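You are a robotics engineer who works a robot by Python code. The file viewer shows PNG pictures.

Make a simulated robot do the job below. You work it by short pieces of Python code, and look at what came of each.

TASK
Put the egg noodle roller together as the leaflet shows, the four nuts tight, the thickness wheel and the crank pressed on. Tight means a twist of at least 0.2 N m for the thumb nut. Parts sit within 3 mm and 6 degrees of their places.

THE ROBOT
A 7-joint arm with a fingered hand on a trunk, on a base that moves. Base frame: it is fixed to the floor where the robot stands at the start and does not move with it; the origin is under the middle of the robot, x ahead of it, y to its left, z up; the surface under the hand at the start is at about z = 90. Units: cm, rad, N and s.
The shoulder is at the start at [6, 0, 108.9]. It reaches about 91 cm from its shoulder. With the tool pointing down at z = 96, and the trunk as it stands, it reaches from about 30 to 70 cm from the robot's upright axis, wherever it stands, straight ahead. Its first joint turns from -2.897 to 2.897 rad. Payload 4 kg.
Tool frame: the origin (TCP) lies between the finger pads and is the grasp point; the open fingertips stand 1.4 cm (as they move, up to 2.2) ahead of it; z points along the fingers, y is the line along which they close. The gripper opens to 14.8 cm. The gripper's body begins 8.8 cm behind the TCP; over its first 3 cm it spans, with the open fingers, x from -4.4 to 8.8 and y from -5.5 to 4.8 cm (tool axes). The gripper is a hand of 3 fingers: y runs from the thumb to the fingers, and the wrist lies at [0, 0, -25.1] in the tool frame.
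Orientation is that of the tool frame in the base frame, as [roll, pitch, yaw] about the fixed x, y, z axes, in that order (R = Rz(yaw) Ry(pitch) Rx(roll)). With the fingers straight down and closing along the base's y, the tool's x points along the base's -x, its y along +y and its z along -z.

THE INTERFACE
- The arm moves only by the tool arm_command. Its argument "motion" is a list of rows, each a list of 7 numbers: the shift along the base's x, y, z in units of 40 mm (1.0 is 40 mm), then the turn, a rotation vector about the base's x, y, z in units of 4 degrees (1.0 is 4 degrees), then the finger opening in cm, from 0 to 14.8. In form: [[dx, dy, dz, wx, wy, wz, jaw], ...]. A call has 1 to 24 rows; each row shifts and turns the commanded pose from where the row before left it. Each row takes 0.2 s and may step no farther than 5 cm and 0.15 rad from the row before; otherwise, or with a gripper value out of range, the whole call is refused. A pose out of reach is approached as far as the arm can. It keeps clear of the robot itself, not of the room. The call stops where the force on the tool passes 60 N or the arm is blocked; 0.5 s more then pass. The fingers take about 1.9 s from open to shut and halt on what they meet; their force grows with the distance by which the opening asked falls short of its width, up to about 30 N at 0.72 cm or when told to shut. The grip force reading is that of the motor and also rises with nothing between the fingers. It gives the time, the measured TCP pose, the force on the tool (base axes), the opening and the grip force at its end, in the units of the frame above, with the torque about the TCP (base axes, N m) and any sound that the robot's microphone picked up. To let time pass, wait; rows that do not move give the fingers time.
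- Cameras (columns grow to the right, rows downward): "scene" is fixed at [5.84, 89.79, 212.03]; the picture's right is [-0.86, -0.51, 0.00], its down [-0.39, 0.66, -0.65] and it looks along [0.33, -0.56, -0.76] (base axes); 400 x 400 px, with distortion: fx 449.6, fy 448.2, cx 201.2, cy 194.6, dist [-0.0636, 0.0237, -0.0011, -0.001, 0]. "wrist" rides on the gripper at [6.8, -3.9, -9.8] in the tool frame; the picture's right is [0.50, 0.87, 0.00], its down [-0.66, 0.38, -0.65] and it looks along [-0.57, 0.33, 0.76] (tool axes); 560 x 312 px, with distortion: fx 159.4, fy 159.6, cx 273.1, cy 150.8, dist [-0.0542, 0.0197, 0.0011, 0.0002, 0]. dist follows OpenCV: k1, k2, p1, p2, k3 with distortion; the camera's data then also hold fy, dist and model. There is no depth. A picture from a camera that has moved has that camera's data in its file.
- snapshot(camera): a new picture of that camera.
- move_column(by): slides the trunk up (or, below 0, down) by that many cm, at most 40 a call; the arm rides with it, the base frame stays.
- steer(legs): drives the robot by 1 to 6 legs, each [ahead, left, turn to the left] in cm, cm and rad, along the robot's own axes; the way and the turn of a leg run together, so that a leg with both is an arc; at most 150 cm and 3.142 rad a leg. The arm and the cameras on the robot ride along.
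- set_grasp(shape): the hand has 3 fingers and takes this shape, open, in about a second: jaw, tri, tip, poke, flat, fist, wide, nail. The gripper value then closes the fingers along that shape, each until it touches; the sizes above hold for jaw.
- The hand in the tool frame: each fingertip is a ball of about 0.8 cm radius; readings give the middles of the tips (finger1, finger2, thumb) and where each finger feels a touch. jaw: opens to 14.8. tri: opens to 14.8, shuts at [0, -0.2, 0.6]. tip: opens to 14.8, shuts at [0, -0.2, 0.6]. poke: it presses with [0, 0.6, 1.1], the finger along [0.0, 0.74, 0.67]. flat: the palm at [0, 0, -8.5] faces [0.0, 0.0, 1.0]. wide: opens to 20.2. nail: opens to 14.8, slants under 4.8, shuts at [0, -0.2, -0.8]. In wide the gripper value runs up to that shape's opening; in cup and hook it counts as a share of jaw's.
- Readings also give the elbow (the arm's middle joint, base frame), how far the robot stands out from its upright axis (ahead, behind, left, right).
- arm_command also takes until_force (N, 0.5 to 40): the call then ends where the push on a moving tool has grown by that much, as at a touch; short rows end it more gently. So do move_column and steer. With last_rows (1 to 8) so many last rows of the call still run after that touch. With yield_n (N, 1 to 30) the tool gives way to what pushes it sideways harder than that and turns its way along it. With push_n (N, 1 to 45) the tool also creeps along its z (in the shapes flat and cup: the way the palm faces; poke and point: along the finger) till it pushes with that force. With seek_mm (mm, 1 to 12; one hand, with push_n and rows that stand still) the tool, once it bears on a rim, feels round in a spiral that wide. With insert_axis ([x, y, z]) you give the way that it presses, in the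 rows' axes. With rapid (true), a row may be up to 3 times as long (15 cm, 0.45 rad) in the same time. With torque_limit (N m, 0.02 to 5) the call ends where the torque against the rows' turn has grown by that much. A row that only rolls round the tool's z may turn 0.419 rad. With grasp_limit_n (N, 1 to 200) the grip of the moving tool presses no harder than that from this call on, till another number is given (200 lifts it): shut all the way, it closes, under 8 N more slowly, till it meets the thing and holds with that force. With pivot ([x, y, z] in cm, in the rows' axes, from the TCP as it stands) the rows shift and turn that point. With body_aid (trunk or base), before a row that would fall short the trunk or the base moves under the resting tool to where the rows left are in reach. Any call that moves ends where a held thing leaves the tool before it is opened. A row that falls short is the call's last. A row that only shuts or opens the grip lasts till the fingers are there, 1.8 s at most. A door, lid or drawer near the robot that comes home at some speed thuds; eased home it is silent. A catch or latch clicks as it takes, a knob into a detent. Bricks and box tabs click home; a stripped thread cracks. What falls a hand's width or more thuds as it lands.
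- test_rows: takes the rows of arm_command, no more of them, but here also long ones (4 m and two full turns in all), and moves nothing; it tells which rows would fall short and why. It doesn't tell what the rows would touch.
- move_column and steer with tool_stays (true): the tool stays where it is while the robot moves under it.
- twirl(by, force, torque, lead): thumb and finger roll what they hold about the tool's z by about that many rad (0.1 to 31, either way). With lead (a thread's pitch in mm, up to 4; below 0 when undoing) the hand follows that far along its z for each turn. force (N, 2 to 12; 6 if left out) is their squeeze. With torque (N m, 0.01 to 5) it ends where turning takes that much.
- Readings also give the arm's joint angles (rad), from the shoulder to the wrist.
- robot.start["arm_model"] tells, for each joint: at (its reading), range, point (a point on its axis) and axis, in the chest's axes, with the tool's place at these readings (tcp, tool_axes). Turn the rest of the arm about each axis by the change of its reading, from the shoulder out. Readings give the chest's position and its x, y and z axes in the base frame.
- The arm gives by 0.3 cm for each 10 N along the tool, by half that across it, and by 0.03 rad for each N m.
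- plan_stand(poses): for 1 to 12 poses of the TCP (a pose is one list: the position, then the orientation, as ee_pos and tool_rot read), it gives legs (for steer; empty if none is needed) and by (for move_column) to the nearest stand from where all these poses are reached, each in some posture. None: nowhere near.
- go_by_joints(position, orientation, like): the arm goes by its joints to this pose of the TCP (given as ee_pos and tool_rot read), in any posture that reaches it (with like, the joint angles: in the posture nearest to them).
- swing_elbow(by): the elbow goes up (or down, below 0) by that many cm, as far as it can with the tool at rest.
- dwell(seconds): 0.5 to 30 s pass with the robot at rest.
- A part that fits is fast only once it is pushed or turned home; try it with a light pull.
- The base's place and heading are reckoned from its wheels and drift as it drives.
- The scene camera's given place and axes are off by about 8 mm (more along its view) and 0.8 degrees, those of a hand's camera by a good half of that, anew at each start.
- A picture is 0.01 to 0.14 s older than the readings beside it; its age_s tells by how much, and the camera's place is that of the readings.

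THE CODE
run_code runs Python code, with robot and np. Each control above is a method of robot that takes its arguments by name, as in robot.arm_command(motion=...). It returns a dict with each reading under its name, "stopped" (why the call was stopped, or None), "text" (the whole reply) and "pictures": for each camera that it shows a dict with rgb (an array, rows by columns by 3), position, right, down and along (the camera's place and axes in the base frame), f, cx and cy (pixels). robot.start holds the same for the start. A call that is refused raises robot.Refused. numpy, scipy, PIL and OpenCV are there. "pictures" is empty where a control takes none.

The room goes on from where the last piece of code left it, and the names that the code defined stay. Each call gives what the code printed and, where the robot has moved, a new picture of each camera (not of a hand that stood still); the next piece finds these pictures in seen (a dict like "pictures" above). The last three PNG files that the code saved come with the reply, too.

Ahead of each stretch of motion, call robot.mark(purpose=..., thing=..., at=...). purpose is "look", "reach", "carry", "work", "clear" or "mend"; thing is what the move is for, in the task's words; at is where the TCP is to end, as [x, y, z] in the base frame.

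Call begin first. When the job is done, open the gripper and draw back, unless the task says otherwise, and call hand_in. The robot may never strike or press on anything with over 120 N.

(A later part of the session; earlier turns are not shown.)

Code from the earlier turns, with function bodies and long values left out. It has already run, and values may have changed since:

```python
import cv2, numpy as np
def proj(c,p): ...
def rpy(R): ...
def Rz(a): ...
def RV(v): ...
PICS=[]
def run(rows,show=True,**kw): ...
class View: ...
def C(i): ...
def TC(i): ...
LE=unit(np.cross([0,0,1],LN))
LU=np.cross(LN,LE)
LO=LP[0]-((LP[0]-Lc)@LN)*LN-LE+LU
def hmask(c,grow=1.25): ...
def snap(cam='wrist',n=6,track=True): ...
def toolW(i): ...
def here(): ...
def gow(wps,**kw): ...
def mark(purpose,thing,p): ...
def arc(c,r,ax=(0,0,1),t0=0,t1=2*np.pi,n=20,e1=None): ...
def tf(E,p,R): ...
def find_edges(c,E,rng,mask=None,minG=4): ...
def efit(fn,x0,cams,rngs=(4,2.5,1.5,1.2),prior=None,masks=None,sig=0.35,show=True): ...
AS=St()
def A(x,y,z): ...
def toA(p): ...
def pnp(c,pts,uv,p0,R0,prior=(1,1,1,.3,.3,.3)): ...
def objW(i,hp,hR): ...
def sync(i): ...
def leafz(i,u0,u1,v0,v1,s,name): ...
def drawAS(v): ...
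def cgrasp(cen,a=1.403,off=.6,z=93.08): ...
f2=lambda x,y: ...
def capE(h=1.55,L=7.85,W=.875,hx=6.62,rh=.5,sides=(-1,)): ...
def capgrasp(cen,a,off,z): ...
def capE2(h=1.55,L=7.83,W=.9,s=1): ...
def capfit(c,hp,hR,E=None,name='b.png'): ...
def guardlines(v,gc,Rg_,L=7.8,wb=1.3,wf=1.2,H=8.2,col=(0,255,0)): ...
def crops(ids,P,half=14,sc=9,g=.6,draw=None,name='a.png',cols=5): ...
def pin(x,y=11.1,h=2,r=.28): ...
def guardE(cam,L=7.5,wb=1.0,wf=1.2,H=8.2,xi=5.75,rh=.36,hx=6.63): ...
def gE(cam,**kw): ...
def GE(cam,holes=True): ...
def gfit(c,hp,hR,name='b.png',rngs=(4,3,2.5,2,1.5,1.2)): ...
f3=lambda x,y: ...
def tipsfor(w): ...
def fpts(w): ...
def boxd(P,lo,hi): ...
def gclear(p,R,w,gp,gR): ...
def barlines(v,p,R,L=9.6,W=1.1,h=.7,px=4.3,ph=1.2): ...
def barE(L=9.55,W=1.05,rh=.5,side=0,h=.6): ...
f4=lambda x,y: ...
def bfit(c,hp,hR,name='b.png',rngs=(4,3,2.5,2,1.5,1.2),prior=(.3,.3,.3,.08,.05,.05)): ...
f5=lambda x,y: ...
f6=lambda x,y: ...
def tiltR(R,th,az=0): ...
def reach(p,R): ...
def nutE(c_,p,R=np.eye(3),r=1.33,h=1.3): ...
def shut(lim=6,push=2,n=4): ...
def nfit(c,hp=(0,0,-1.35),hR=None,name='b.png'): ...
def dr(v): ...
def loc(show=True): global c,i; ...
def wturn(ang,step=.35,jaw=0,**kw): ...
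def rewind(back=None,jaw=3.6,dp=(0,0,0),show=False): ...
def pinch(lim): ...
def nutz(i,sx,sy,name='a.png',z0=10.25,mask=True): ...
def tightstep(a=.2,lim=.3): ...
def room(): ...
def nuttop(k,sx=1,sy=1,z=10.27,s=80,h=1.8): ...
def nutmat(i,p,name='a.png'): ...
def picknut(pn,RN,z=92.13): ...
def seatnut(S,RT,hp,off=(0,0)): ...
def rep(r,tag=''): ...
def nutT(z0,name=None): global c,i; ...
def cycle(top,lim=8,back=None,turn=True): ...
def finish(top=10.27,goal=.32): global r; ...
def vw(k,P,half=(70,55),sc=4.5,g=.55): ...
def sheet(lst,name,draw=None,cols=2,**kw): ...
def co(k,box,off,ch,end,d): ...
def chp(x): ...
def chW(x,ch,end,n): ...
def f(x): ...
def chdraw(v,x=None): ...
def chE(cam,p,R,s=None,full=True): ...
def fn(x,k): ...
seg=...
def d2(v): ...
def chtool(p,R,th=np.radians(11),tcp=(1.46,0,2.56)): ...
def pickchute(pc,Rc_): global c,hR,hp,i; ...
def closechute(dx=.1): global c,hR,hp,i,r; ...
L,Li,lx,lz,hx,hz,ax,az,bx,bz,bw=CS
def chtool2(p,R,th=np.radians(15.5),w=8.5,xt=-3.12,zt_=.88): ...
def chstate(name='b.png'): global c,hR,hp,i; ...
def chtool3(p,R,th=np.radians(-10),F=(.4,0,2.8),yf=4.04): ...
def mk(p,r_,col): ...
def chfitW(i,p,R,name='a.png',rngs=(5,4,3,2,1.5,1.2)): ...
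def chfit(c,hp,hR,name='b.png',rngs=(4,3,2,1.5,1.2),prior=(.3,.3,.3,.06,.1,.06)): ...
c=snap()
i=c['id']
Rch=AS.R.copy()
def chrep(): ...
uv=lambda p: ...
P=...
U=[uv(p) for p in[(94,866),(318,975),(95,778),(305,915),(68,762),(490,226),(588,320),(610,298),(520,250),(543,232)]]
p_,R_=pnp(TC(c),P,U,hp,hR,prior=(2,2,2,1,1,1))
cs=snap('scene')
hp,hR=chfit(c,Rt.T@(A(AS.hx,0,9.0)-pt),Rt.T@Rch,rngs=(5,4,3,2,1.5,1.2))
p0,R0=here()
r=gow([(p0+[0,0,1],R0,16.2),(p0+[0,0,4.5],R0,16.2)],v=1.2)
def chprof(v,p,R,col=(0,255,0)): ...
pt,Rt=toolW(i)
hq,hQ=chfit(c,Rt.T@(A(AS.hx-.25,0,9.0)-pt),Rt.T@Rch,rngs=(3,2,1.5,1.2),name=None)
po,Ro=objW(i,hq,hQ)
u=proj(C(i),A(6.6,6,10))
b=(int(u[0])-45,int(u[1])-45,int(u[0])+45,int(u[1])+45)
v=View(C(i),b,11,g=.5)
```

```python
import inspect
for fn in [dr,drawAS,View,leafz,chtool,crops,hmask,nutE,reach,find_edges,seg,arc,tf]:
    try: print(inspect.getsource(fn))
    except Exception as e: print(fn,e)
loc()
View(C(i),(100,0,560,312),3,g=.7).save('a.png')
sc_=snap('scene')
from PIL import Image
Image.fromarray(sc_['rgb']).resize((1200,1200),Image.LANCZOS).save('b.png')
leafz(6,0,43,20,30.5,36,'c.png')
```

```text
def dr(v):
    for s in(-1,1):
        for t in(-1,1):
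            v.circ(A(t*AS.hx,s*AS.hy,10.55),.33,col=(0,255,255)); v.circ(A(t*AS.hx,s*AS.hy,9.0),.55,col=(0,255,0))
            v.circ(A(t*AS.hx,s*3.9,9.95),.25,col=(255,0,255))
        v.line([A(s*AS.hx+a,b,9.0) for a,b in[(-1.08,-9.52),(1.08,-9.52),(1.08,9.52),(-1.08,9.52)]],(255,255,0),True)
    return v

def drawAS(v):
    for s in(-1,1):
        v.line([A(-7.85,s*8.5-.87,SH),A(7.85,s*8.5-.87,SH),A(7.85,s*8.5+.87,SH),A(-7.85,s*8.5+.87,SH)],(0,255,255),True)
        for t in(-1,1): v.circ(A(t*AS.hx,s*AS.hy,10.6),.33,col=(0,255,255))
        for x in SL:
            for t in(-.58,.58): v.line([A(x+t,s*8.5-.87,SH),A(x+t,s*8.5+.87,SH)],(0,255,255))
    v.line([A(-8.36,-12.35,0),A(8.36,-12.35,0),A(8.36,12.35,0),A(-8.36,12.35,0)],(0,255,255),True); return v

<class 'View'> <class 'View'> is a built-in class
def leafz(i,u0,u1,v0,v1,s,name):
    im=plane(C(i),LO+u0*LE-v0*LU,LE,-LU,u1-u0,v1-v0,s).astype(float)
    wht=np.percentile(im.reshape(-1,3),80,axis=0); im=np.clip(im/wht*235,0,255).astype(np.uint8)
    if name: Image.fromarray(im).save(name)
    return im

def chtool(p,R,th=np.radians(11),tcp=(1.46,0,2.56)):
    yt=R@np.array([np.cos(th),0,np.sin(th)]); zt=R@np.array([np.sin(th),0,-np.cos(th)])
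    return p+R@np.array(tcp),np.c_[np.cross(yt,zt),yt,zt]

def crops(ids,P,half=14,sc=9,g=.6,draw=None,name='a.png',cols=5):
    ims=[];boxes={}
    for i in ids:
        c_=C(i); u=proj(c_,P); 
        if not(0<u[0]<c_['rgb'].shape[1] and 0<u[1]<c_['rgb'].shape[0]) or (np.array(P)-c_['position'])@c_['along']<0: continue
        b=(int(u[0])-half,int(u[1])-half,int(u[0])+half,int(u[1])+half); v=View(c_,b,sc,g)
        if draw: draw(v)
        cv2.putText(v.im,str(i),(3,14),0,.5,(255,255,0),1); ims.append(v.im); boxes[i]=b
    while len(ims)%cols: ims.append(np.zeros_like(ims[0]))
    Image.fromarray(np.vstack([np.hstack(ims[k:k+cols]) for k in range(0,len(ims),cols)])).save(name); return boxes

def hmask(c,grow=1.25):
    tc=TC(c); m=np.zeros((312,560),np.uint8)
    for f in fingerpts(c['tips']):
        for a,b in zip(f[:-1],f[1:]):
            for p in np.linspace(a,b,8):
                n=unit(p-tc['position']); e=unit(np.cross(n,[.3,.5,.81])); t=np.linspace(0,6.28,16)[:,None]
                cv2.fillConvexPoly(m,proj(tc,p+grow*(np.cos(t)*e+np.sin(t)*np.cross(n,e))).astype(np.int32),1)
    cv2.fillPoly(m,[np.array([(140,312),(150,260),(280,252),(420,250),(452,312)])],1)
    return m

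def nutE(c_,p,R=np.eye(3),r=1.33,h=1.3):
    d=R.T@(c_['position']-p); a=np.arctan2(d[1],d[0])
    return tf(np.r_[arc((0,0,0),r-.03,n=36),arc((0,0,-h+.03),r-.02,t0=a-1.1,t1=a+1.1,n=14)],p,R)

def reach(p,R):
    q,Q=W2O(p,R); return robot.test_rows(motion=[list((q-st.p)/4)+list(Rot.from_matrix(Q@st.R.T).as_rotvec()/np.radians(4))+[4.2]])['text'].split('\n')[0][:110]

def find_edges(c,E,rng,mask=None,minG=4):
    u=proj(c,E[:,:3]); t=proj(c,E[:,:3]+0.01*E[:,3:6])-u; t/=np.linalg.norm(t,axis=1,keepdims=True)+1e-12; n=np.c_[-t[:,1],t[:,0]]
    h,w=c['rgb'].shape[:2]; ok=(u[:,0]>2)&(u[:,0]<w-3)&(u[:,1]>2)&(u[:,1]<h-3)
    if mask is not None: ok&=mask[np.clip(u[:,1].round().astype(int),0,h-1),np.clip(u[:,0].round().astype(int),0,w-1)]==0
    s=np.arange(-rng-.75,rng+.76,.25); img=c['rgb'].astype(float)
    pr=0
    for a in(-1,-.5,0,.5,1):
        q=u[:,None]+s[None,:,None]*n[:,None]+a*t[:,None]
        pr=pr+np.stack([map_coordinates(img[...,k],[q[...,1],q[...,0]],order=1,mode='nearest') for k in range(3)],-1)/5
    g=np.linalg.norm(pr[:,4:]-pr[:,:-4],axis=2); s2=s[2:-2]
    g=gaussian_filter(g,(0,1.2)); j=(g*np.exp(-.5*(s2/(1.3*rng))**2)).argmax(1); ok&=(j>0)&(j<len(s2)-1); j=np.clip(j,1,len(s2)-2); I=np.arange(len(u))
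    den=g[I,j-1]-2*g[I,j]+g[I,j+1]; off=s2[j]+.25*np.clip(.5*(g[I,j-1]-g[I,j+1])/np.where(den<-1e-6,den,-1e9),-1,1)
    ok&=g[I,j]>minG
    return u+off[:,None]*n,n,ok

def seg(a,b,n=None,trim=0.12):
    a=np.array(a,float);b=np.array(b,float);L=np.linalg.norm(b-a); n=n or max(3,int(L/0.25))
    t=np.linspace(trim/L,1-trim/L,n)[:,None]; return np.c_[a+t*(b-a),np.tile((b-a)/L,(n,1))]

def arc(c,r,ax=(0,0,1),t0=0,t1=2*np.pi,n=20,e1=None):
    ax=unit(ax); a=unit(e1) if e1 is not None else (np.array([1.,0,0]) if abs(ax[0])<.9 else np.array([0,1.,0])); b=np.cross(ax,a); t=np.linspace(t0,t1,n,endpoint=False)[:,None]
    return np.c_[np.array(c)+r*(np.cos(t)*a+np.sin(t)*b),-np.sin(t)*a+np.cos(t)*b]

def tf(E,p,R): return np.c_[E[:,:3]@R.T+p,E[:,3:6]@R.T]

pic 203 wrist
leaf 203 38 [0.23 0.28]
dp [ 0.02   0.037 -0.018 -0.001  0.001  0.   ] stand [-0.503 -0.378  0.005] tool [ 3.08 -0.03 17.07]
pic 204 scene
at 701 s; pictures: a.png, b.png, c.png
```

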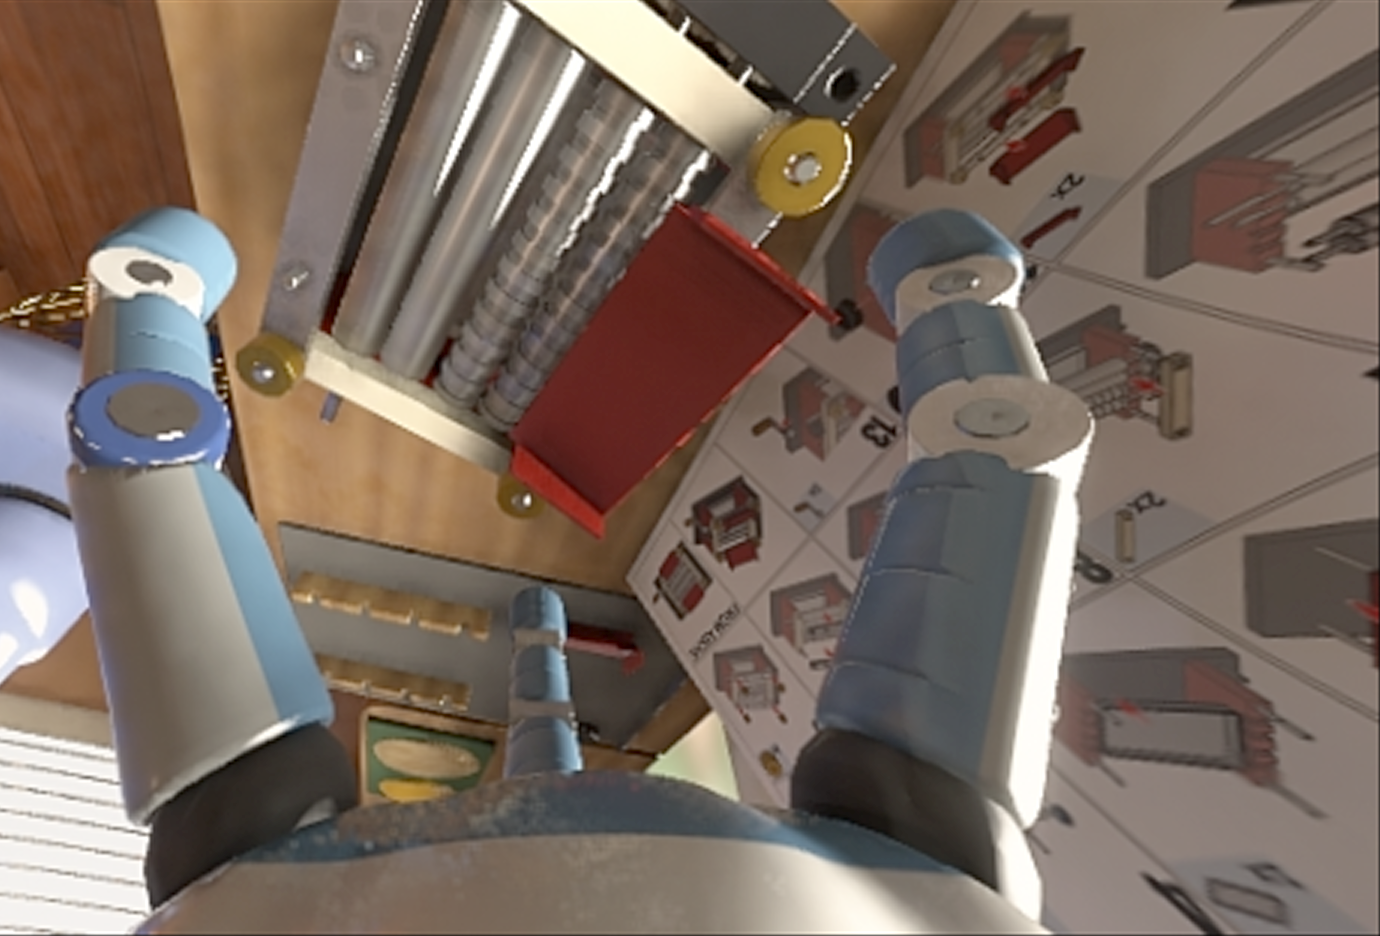

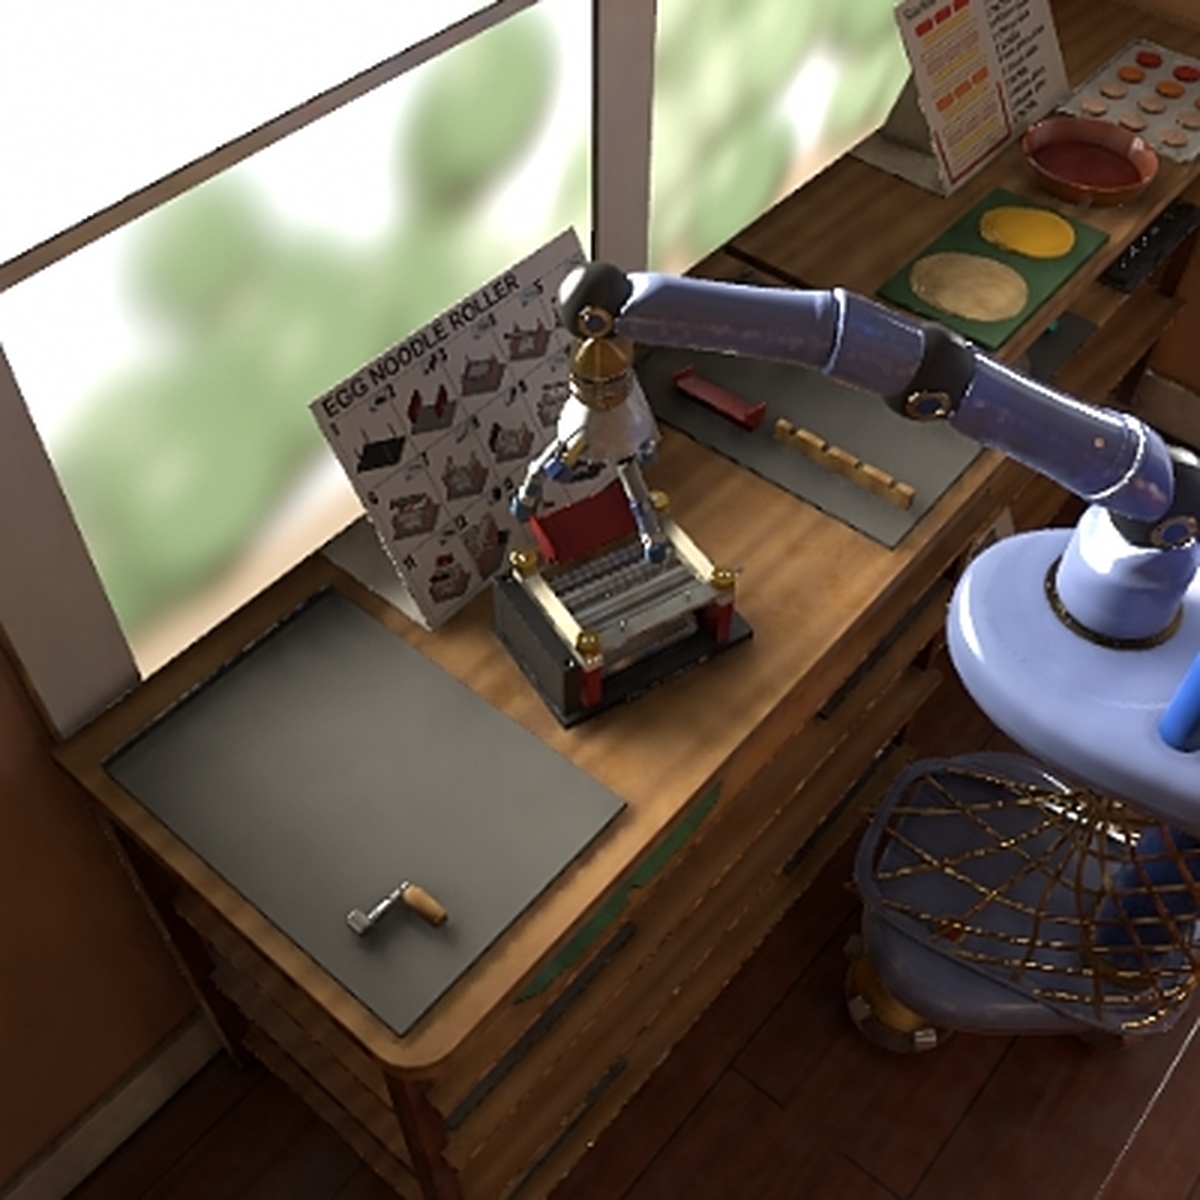

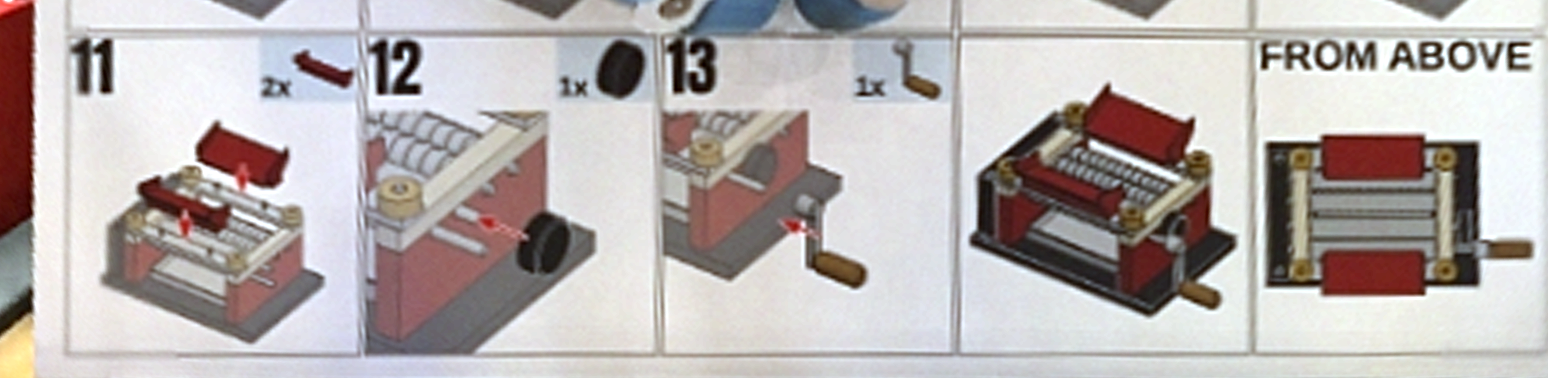

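```python
def chmeas(i,SX,x0=None,name='a.png',box=(230,0,430,200),sc=6):
    ci=C(i); R0=AS.R@Rz(0 if SX>0 else np.pi); p0=A(SX*AS.hx,0,9.0) if x0 is None else x0
    E0=chE(ci,p0,R0); E0=np.c_[E0[:,:3]-p0,E0[:,3:]]
    fn=lambda x,k:tf(E0,p0+AS.R@x[:3],AS.R@RV(x[3:6])@AS.R.T)
    x=efit(fn,np.zeros(6),[ci],masks=[hmask(PICS[i],1.25)],rngs=(4,3,2,1.5,1.2),prior=(.4,.4,.05,.02,.05,.05))
    v=View(ci,box,sc,g=.55).dots(fn(x,0))
    print('chute',(toA(p0)+x[:3]).round(2),x[3:].round(3))
    for s in(1,-1):
        pn=A(SX*AS.hx,s*AS.hy,10.27); En=nutE(ci,pn,r=1.38,h=1.27); En=np.c_[En[:,:3]-pn,En[:,3:]]
        f2=lambda y,k:tf(En,pn+AS.R@np.r_[y,0],np.eye(3))
        y=efit(f2,np.zeros(2),[ci],masks=[hmask(PICS[i],1.25)],rngs=(3,2,1.5,1.2),prior=(.4,.4)); v.dots(f2(y,0))
    v.save(name); return x
for j in (203,202):
    x=chmeas(j,1,A(6.4,0,9.0),name='a.png' if j==203 else None) if j==203 else None
```

```text
fit [-0.0393  0.0012 -0.0237  0.0063  0.0055  0.0099] sd [0.018 0.011 0.019 0.003 0.009 0.002] n 214 med px 0.21
chute [6.36 0.   8.98] [0.006 0.006 0.01 ]
fit [ 0.0608 -0.115 ] sd [0.008 0.008] n 49 med px 0.35
fit [ 0.0404 -0.0005] sd [0.018 0.02 ] n 48 med px 0.59
at 701 s; pictures: a.png
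```

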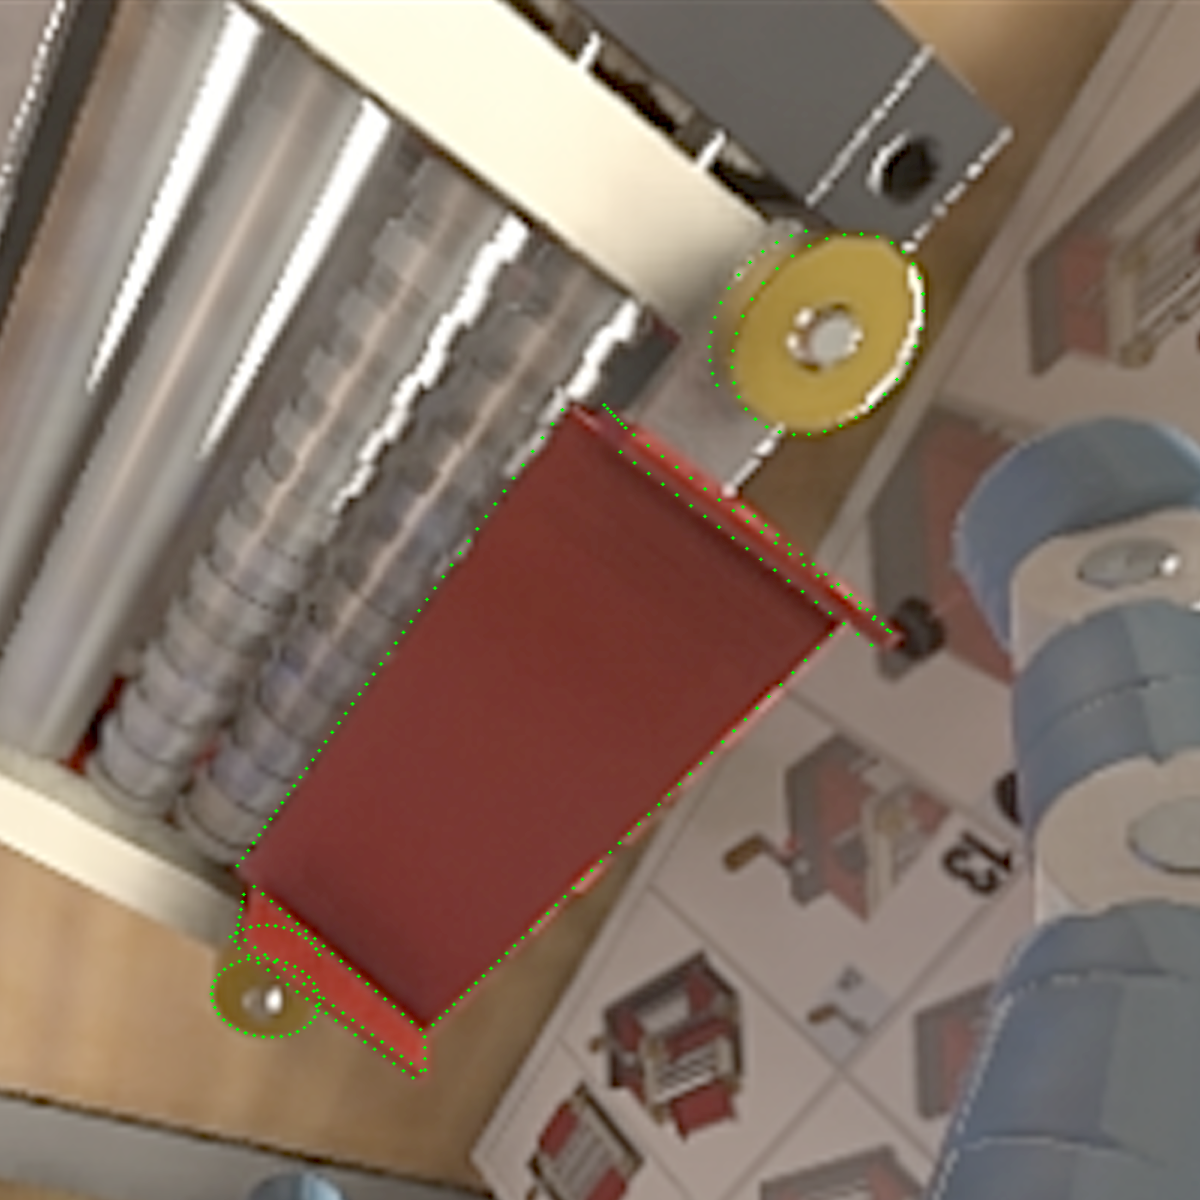

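```python
best=[]
Pl=LO+39*LE-25.5*LU
for j in PICS:
    cj=C(j) if PICS[j]['rgb'].shape[1]==560 else None
    if cj is None: continue
    d=Pl-cj['position']
    if d@cj['along']<=0: continue
    u=proj(cj,Pl)
    if 20<u[0]<540 and 15<u[1]<297:
        a=np.linalg.norm(proj(cj,Pl+LU)-u); b=np.linalg.norm(proj(cj,Pl+LE)-u); best.append((round(a,1),round(b,1),j,u.round()))
best.sort(key=lambda t:-t[0]); print(best[:25])
v=View(C(203),(230,0,430,200),6,g=.55); dr(v); v.save('a.png')
v=View(C(203),(150,0,290,140),8,g=.55); dr(v); v.save('b.png')
```

```text
Traceback (most recent call last):
  File "code260", line 4, in <module>
    cj=C(j) if PICS[j]['rgb'].shape[1]==560 else None
               ~~~~^^^
TypeError: list indices must be integers or slices, not dict
at 701 s; pictures: none, as the robot has not moved
```

```python
best=[]
Pl=LO+39*LE-25.5*LU
for j in range(len(PICS)):
    if PICS[j]['rgb'].shape[1]!=560: continue
    try: cj=C(j)
    except Exception: continue
    d=Pl-cj['position']
    if d@cj['along']<=0: continue
    u=proj(cj,Pl)
    if 20<u[0]<540 and 15<u[1]<297:
        a=np.linalg.norm(proj(cj,Pl+LU)-u); b=np.linalg.norm(proj(cj,Pl+LE)-u); best.append((round(float(a),1),round(float(b),1),j,u.round().tolist()))
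best.sort(key=lambda t:-t[0]); print(best[:25])
v=View(C(203),(230,0,430,200),6,g=.55); dr(v); v.save('a.png')
v=View(C(203),(150,0,290,140),8,g=.55); dr(v); v.save('b.png')
ims=[leafz(b_[2],34.5,43.5,22,30,60,None) for b_ in best[:6]]
Image.fromarray(np.vstack([np.hstack(ims[:3]),np.hstack(ims[3:])])).save('c.png')
```

```text
[(10.5, 9.8, 6, [112.0, 75.0]), (9.4, 8.8, 27, [40.0, 188.0]), (9.1, 3.6, 67, [336.0, 294.0]), (9.0, 3.6, 68, [335.0, 294.0]), (8.0, 8.8, 84, [49.0, 167.0]), (7.8, 8.7, 85, [51.0, 167.0]), (7.6, 3.5, 66, [338.0, 277.0]), (7.6, 4.6, 172, [396.0, 157.0]), (7.4, 7.0, 21, [136.0, 213.0]), (7.4, 5.3, 164, [501.0, 201.0]), (7.2, 4.7, 91, [52.0, 65.0]), (6.8, 3.5, 165, [463.0, 239.0]), (6.7, 3.0, 34, [338.0, 254.0]), (6.7, 7.3, 83, [70.0, 154.0]), (6.6, 4.5, 89, [61.0, 66.0]), (6.5, 3.0, 32, [344.0, 252.0]), (6.5, 7.2, 82, [74.0, 148.0]), (6.3, 3.1, 44, [356.0, 254.0]), (6.2, 2.4, 148, [399.0, 197.0]), (5.8, 2.2, 133, [379.0, 211.0]), (5.5, 5.8, 25, [98.0, 126.0]), (5.5, 2.9, 43, [349.0, 236.0]), (5.4, 7.0, 7, [197.0, 79.0]), (5.3, 2.9, 33, [336.0, 221.0]), (5.3, 5.1, 77, [174.0, 189.0])]
at 701 s; pictures: a.png, b.png, c.png
```

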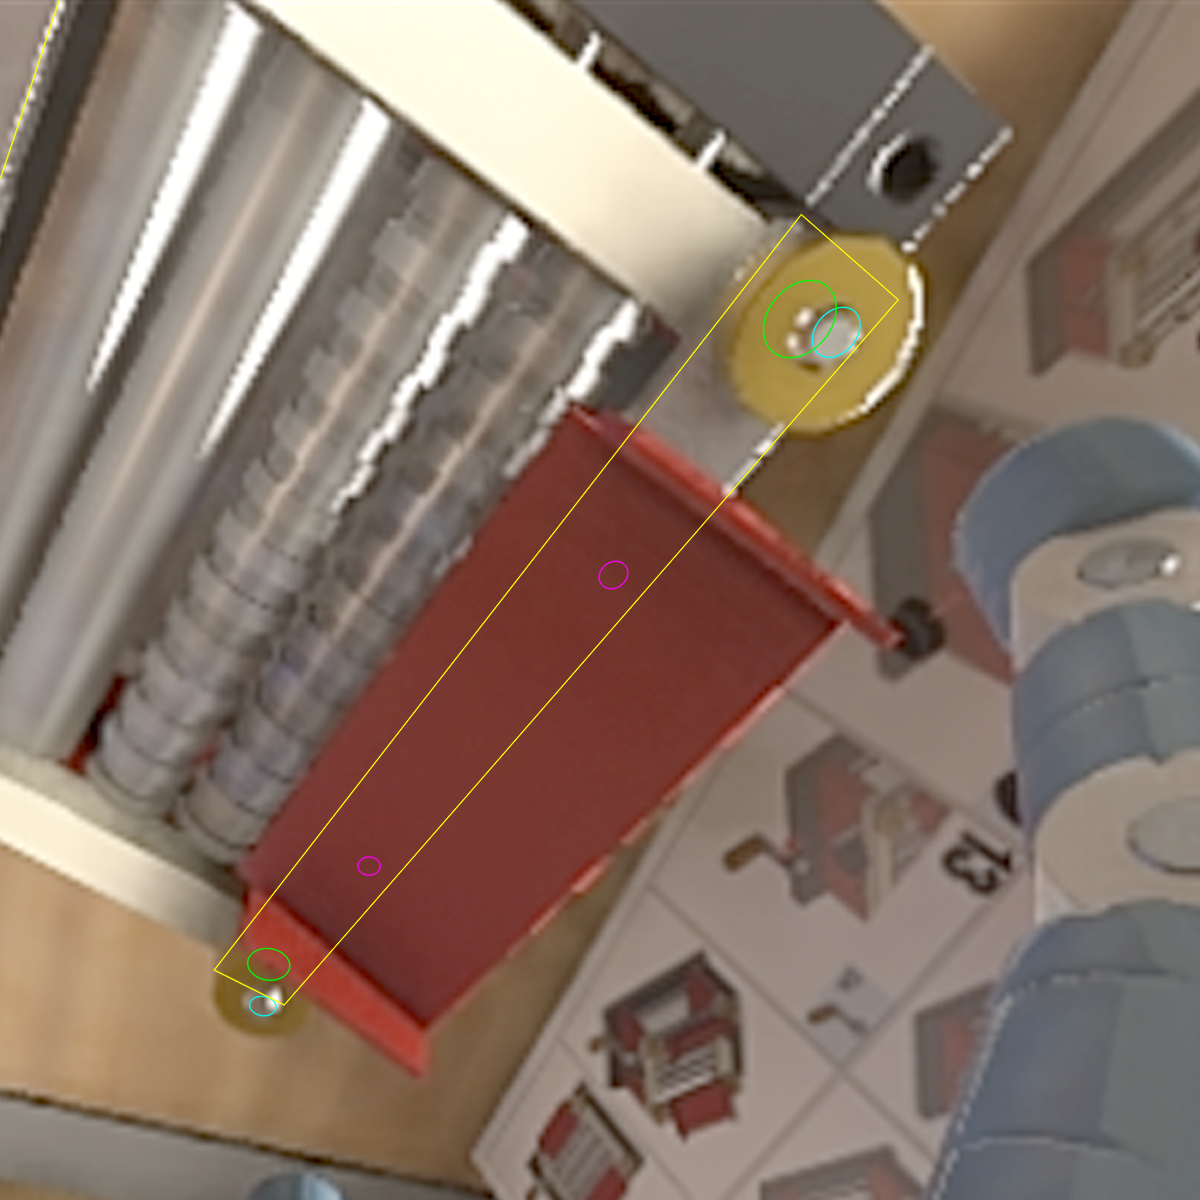

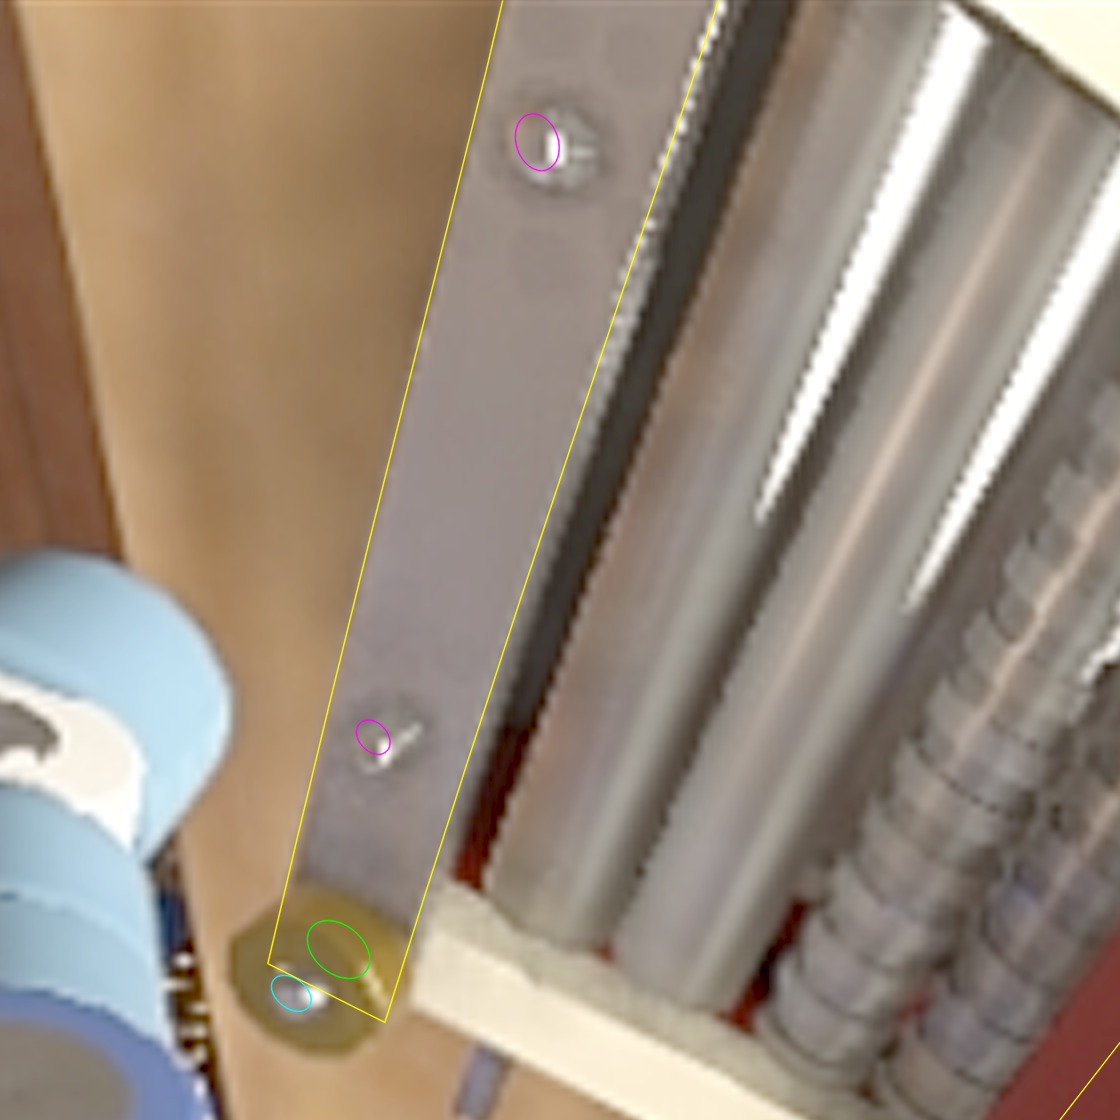

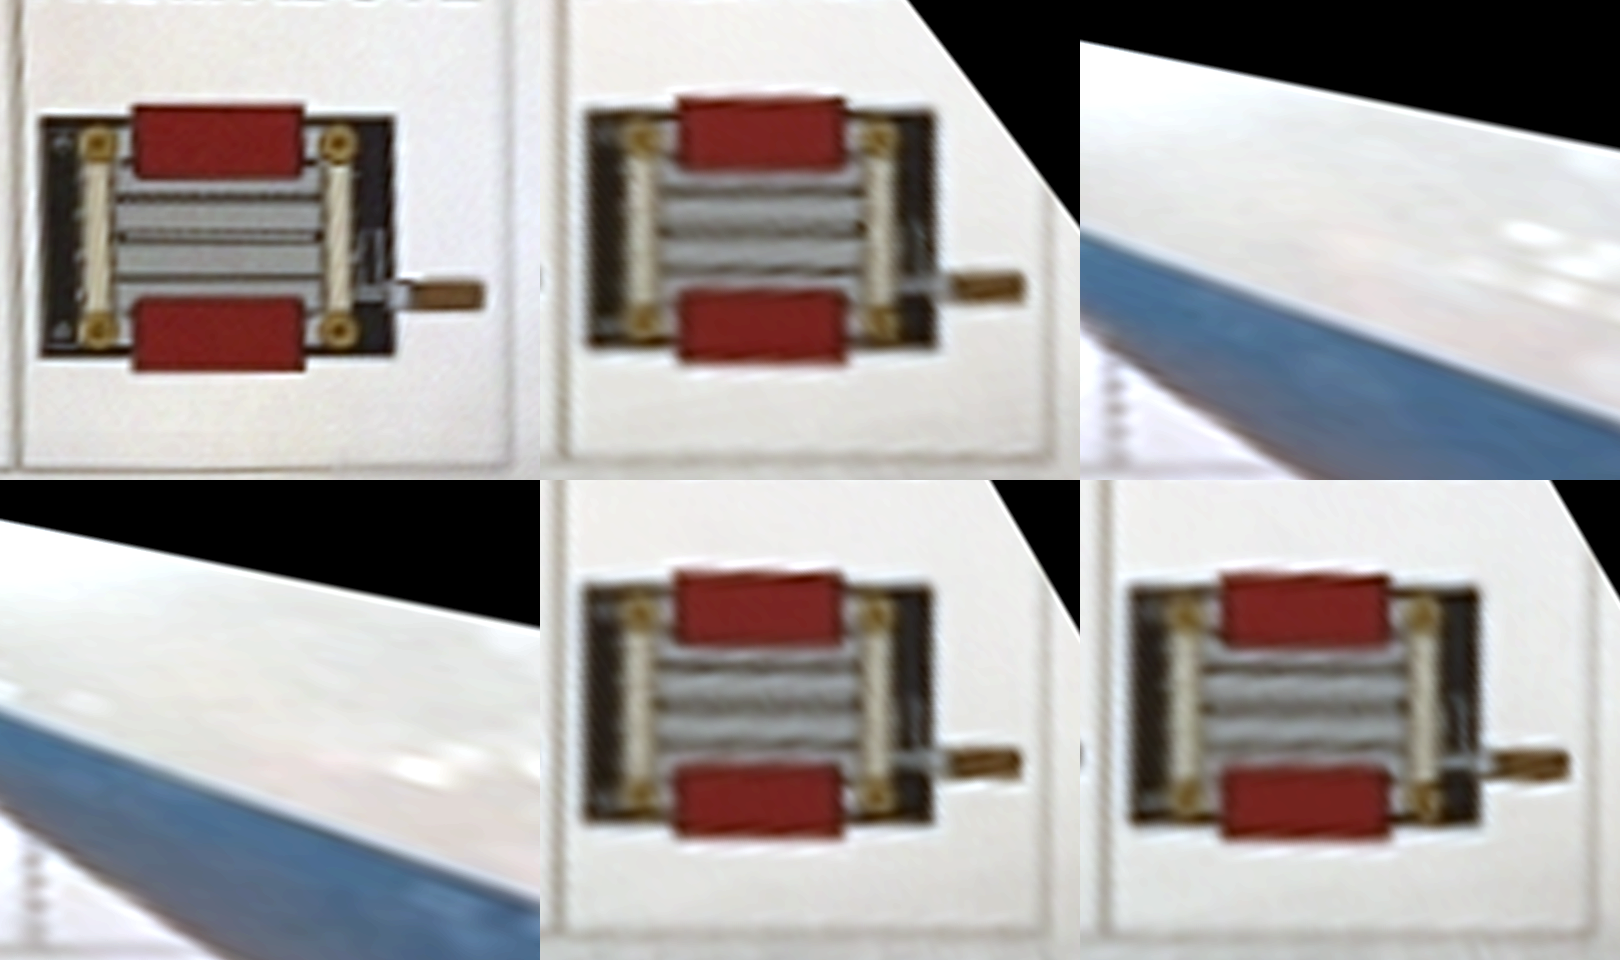

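```python
pc=A(6.36,0,8.98); Rc_=AS.R@Rz(0.008)
pG,RG=chtool3(pc,Rc_); print(toA(pG).round(2),rpy(RG).round(3))
sync(i)
mark('mend','chute',pG)
r=gow([(pG+[0,0,1.2],RG,15.2),(pG,RG,14.6)],v=2.0,until_force=3.2)
print(r['text'][:600])
loc(); chstate()
```

```text
[ 2.88 -0.03 13.02] [-2.967  0.     1.085]
t 702.7 pos [53.41, 4.68, 104.6] rot [-2.963, 0.001, 1.079] F [0.0, 0.4, -0.6] T [0.03, -0.02, -0.01] w 14.66 g 0.0 stop None
   | joints allow a turn about the tool's z of: [2.094, -4.189]
clock: 702.7
ee_pos: [53.41, 4.68, 104.6]
tool_rot: [-2.963, 0.001, 1.079]
force: [0.0, 0.4, -0.6]
ft_torque: [0.03, -0.02, -0.01]
gripper_width: 14.66
gripper_force: 0.0
shape: wide
fingertips: [[7.05, 4.15, 0.57], [-7.02, 4.03, 0.58], [0.03, -8.1, 0.63]]
joint angles: [-0.525, 0.93, -0.113, 0.656, 0.236, 1.665, 0.956]
elbow: [28.59, -12.14, 126.44]
joints allow a turn about the tool's z of: [2.094, -4.189]
trunk travel left (down, up): [-52.4, 6.6]
robot x, y, heading: [-3.07, -26.42, 0.002]
stands out: [65.9, 31.3, 40.8, 30.4]
chest position: [-2.82, -26.4, 108.98]
chest axes: [[1.0, 0.0041
pic 205 wrist
leaf 205 25 [0.43 0.13]
dp [-0.012 -0.071 -0.043  0.001  0.    -0.001] stand [-0.503 -0.364  0.005] tool [ 2.81 -0.08 13.01]
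pic 206 wrist
fit [-0.1128  0.0776 -0.0459  0.0037  0.0061 -0.0064] sd [0.012 0.019 0.016 0.006 0.002 0.002] n 150 med px 0.14
inhand [0.019 4.234 3.302] [-3.133  0.176  1.566]
on mat [ 0.08 -0.11  0.03] [0.007 0.004 0.005] tips in chute [array([0.43, 7.06, 2.64]), array([ 0.24, -7.01,  2.78]), array([-11.68,   0.11,   4.79])]
at 703 s; pictures: scene, wrist, b.png
```

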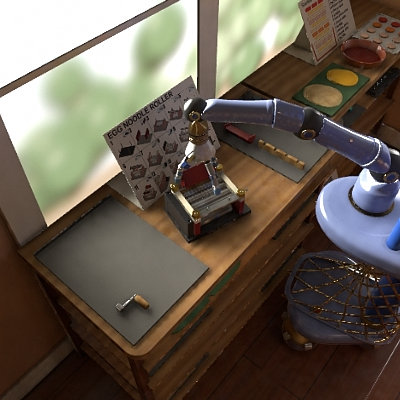

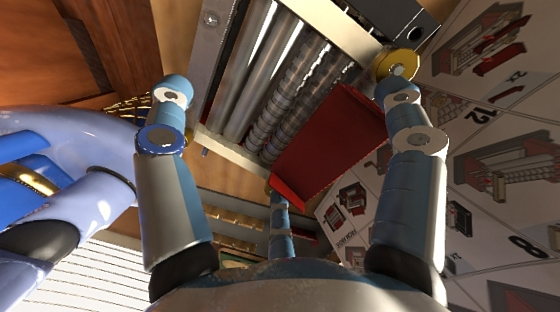

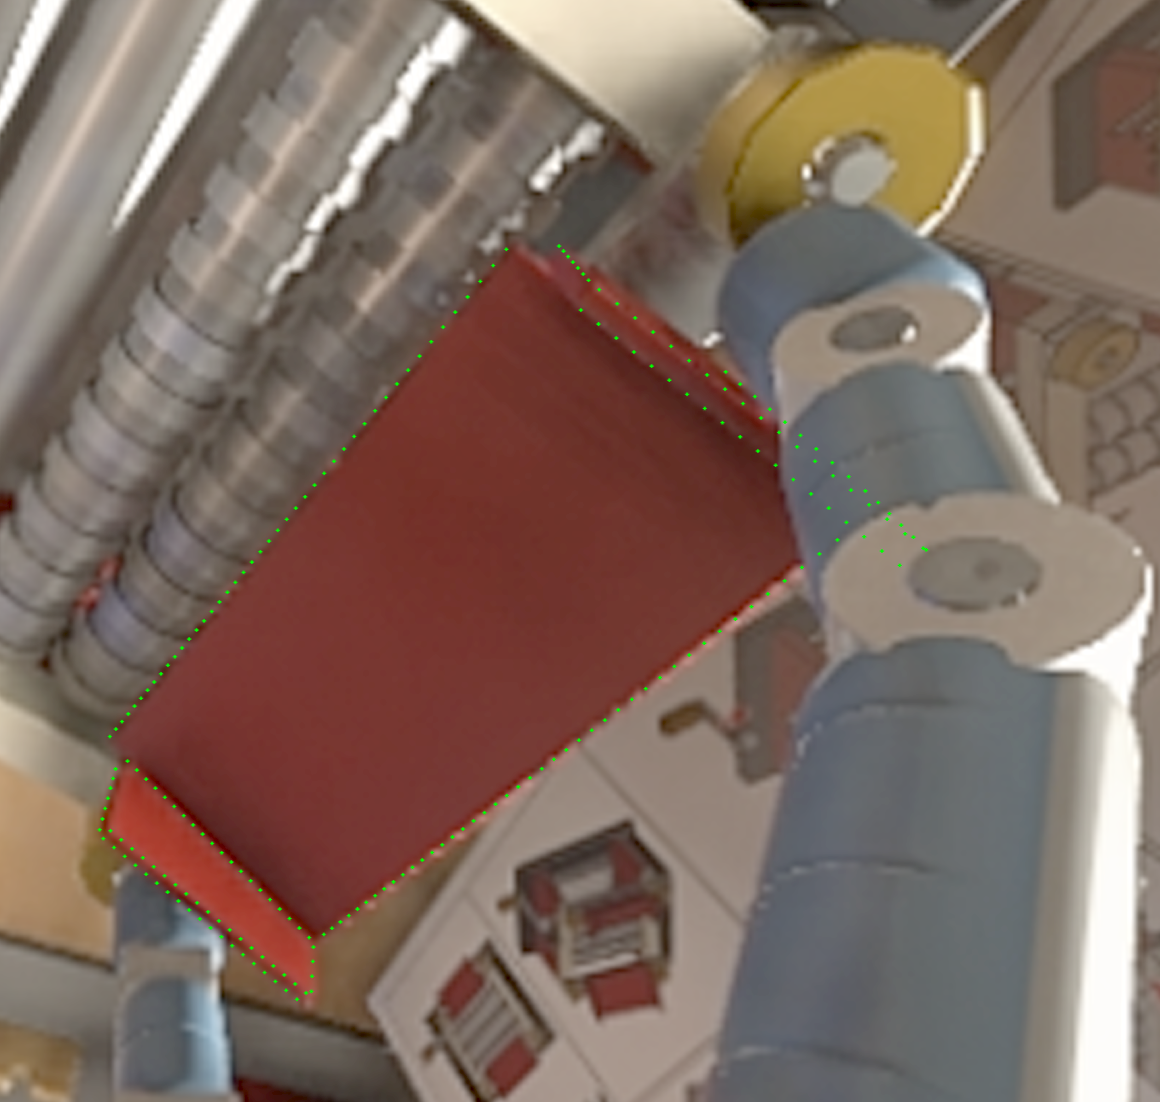

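```python
x=chmeas(i,1,A(6.4,0,9.0),name='a.png')
r=run([[0]*6+[13.6],[0]*6+[13.3],[0]*6+[13.0],[0]*6+[13.0]],grasp_limit_n=6)
print(r['text'][150:600])
chstate()
```

```text
fit [ 0.0254 -0.0134  0.0342 -0.0145  0.0056  0.002 ] sd [0.016 0.012 0.018 0.003 0.007 0.002] n 136 med px 0.17
chute [ 6.43 -0.01  9.03] [-0.014  0.006  0.002]
fit [ 0.1453 -0.2144] sd [0.007 0.007] n 36 med px 0.34
fit [ 0.1554 -0.1551] sd [0.019 0.025] n 27 med px 0.44
t 714.1 pos [53.59, 4.58, 104.74] rot [-2.963, 0.001, 1.077] F [1.2, -1.3, -0.2] T [0.0, -0.02, -0.04] w 13.68 g 5.4 stop None
   | mean force: [1.29, -1.33, 0.49]
   | touch: [[6.03, 3.56, 0.19], [-5.92, 3.66, 0.24], -]
   | joints allow a turn about the tool's z of: [2.094, -4.189]
-0.02, -0.04]
gripper_width: 13.68
gripper_force: 5.4
shape: wide
fingertips: [[6.57, 3.61, 0.79], [-6.7, 3.53, 0.65], [-0.01, -7.01, 0.83]]
touch: [[6.03, 3.56, 0.19], [-5.92, 3.66, 0.24], -]
joint angles: [-0.525, 0.93, -0.115, 0.654, 0.236, 1.663, 0.956]
elbow: [28.59, -12.14, 126.44]
joints allow a turn about the tool's z of: [2.094, -4.189]
trunk travel left (down, up): [-52.4, 6.6]
robot x, y, heading: [-3.07, -26.42, 0.002]
stands out: [66
pic 207 wrist
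fit [ 0.0629  0.0063 -0.0246 -0.0449 -0.001   0.0079] sd [0.011 0.017 0.015 0.006 0.003 0.002] n 141 med px 0.14
inhand [0.054 4.156 3.322] [-3.14   0.221  1.579]
on mat [0.01 0.06 0.02] [-0.002 -0.045 -0.007] tips in chute [array([-0.03,  6.52,  2.59]), array([ 0.03, -6.75,  2.75]), array([-10.35,  -0.15,   4.88])]
at 717 s; pictures: scene, wrist, a.png, b.png
```

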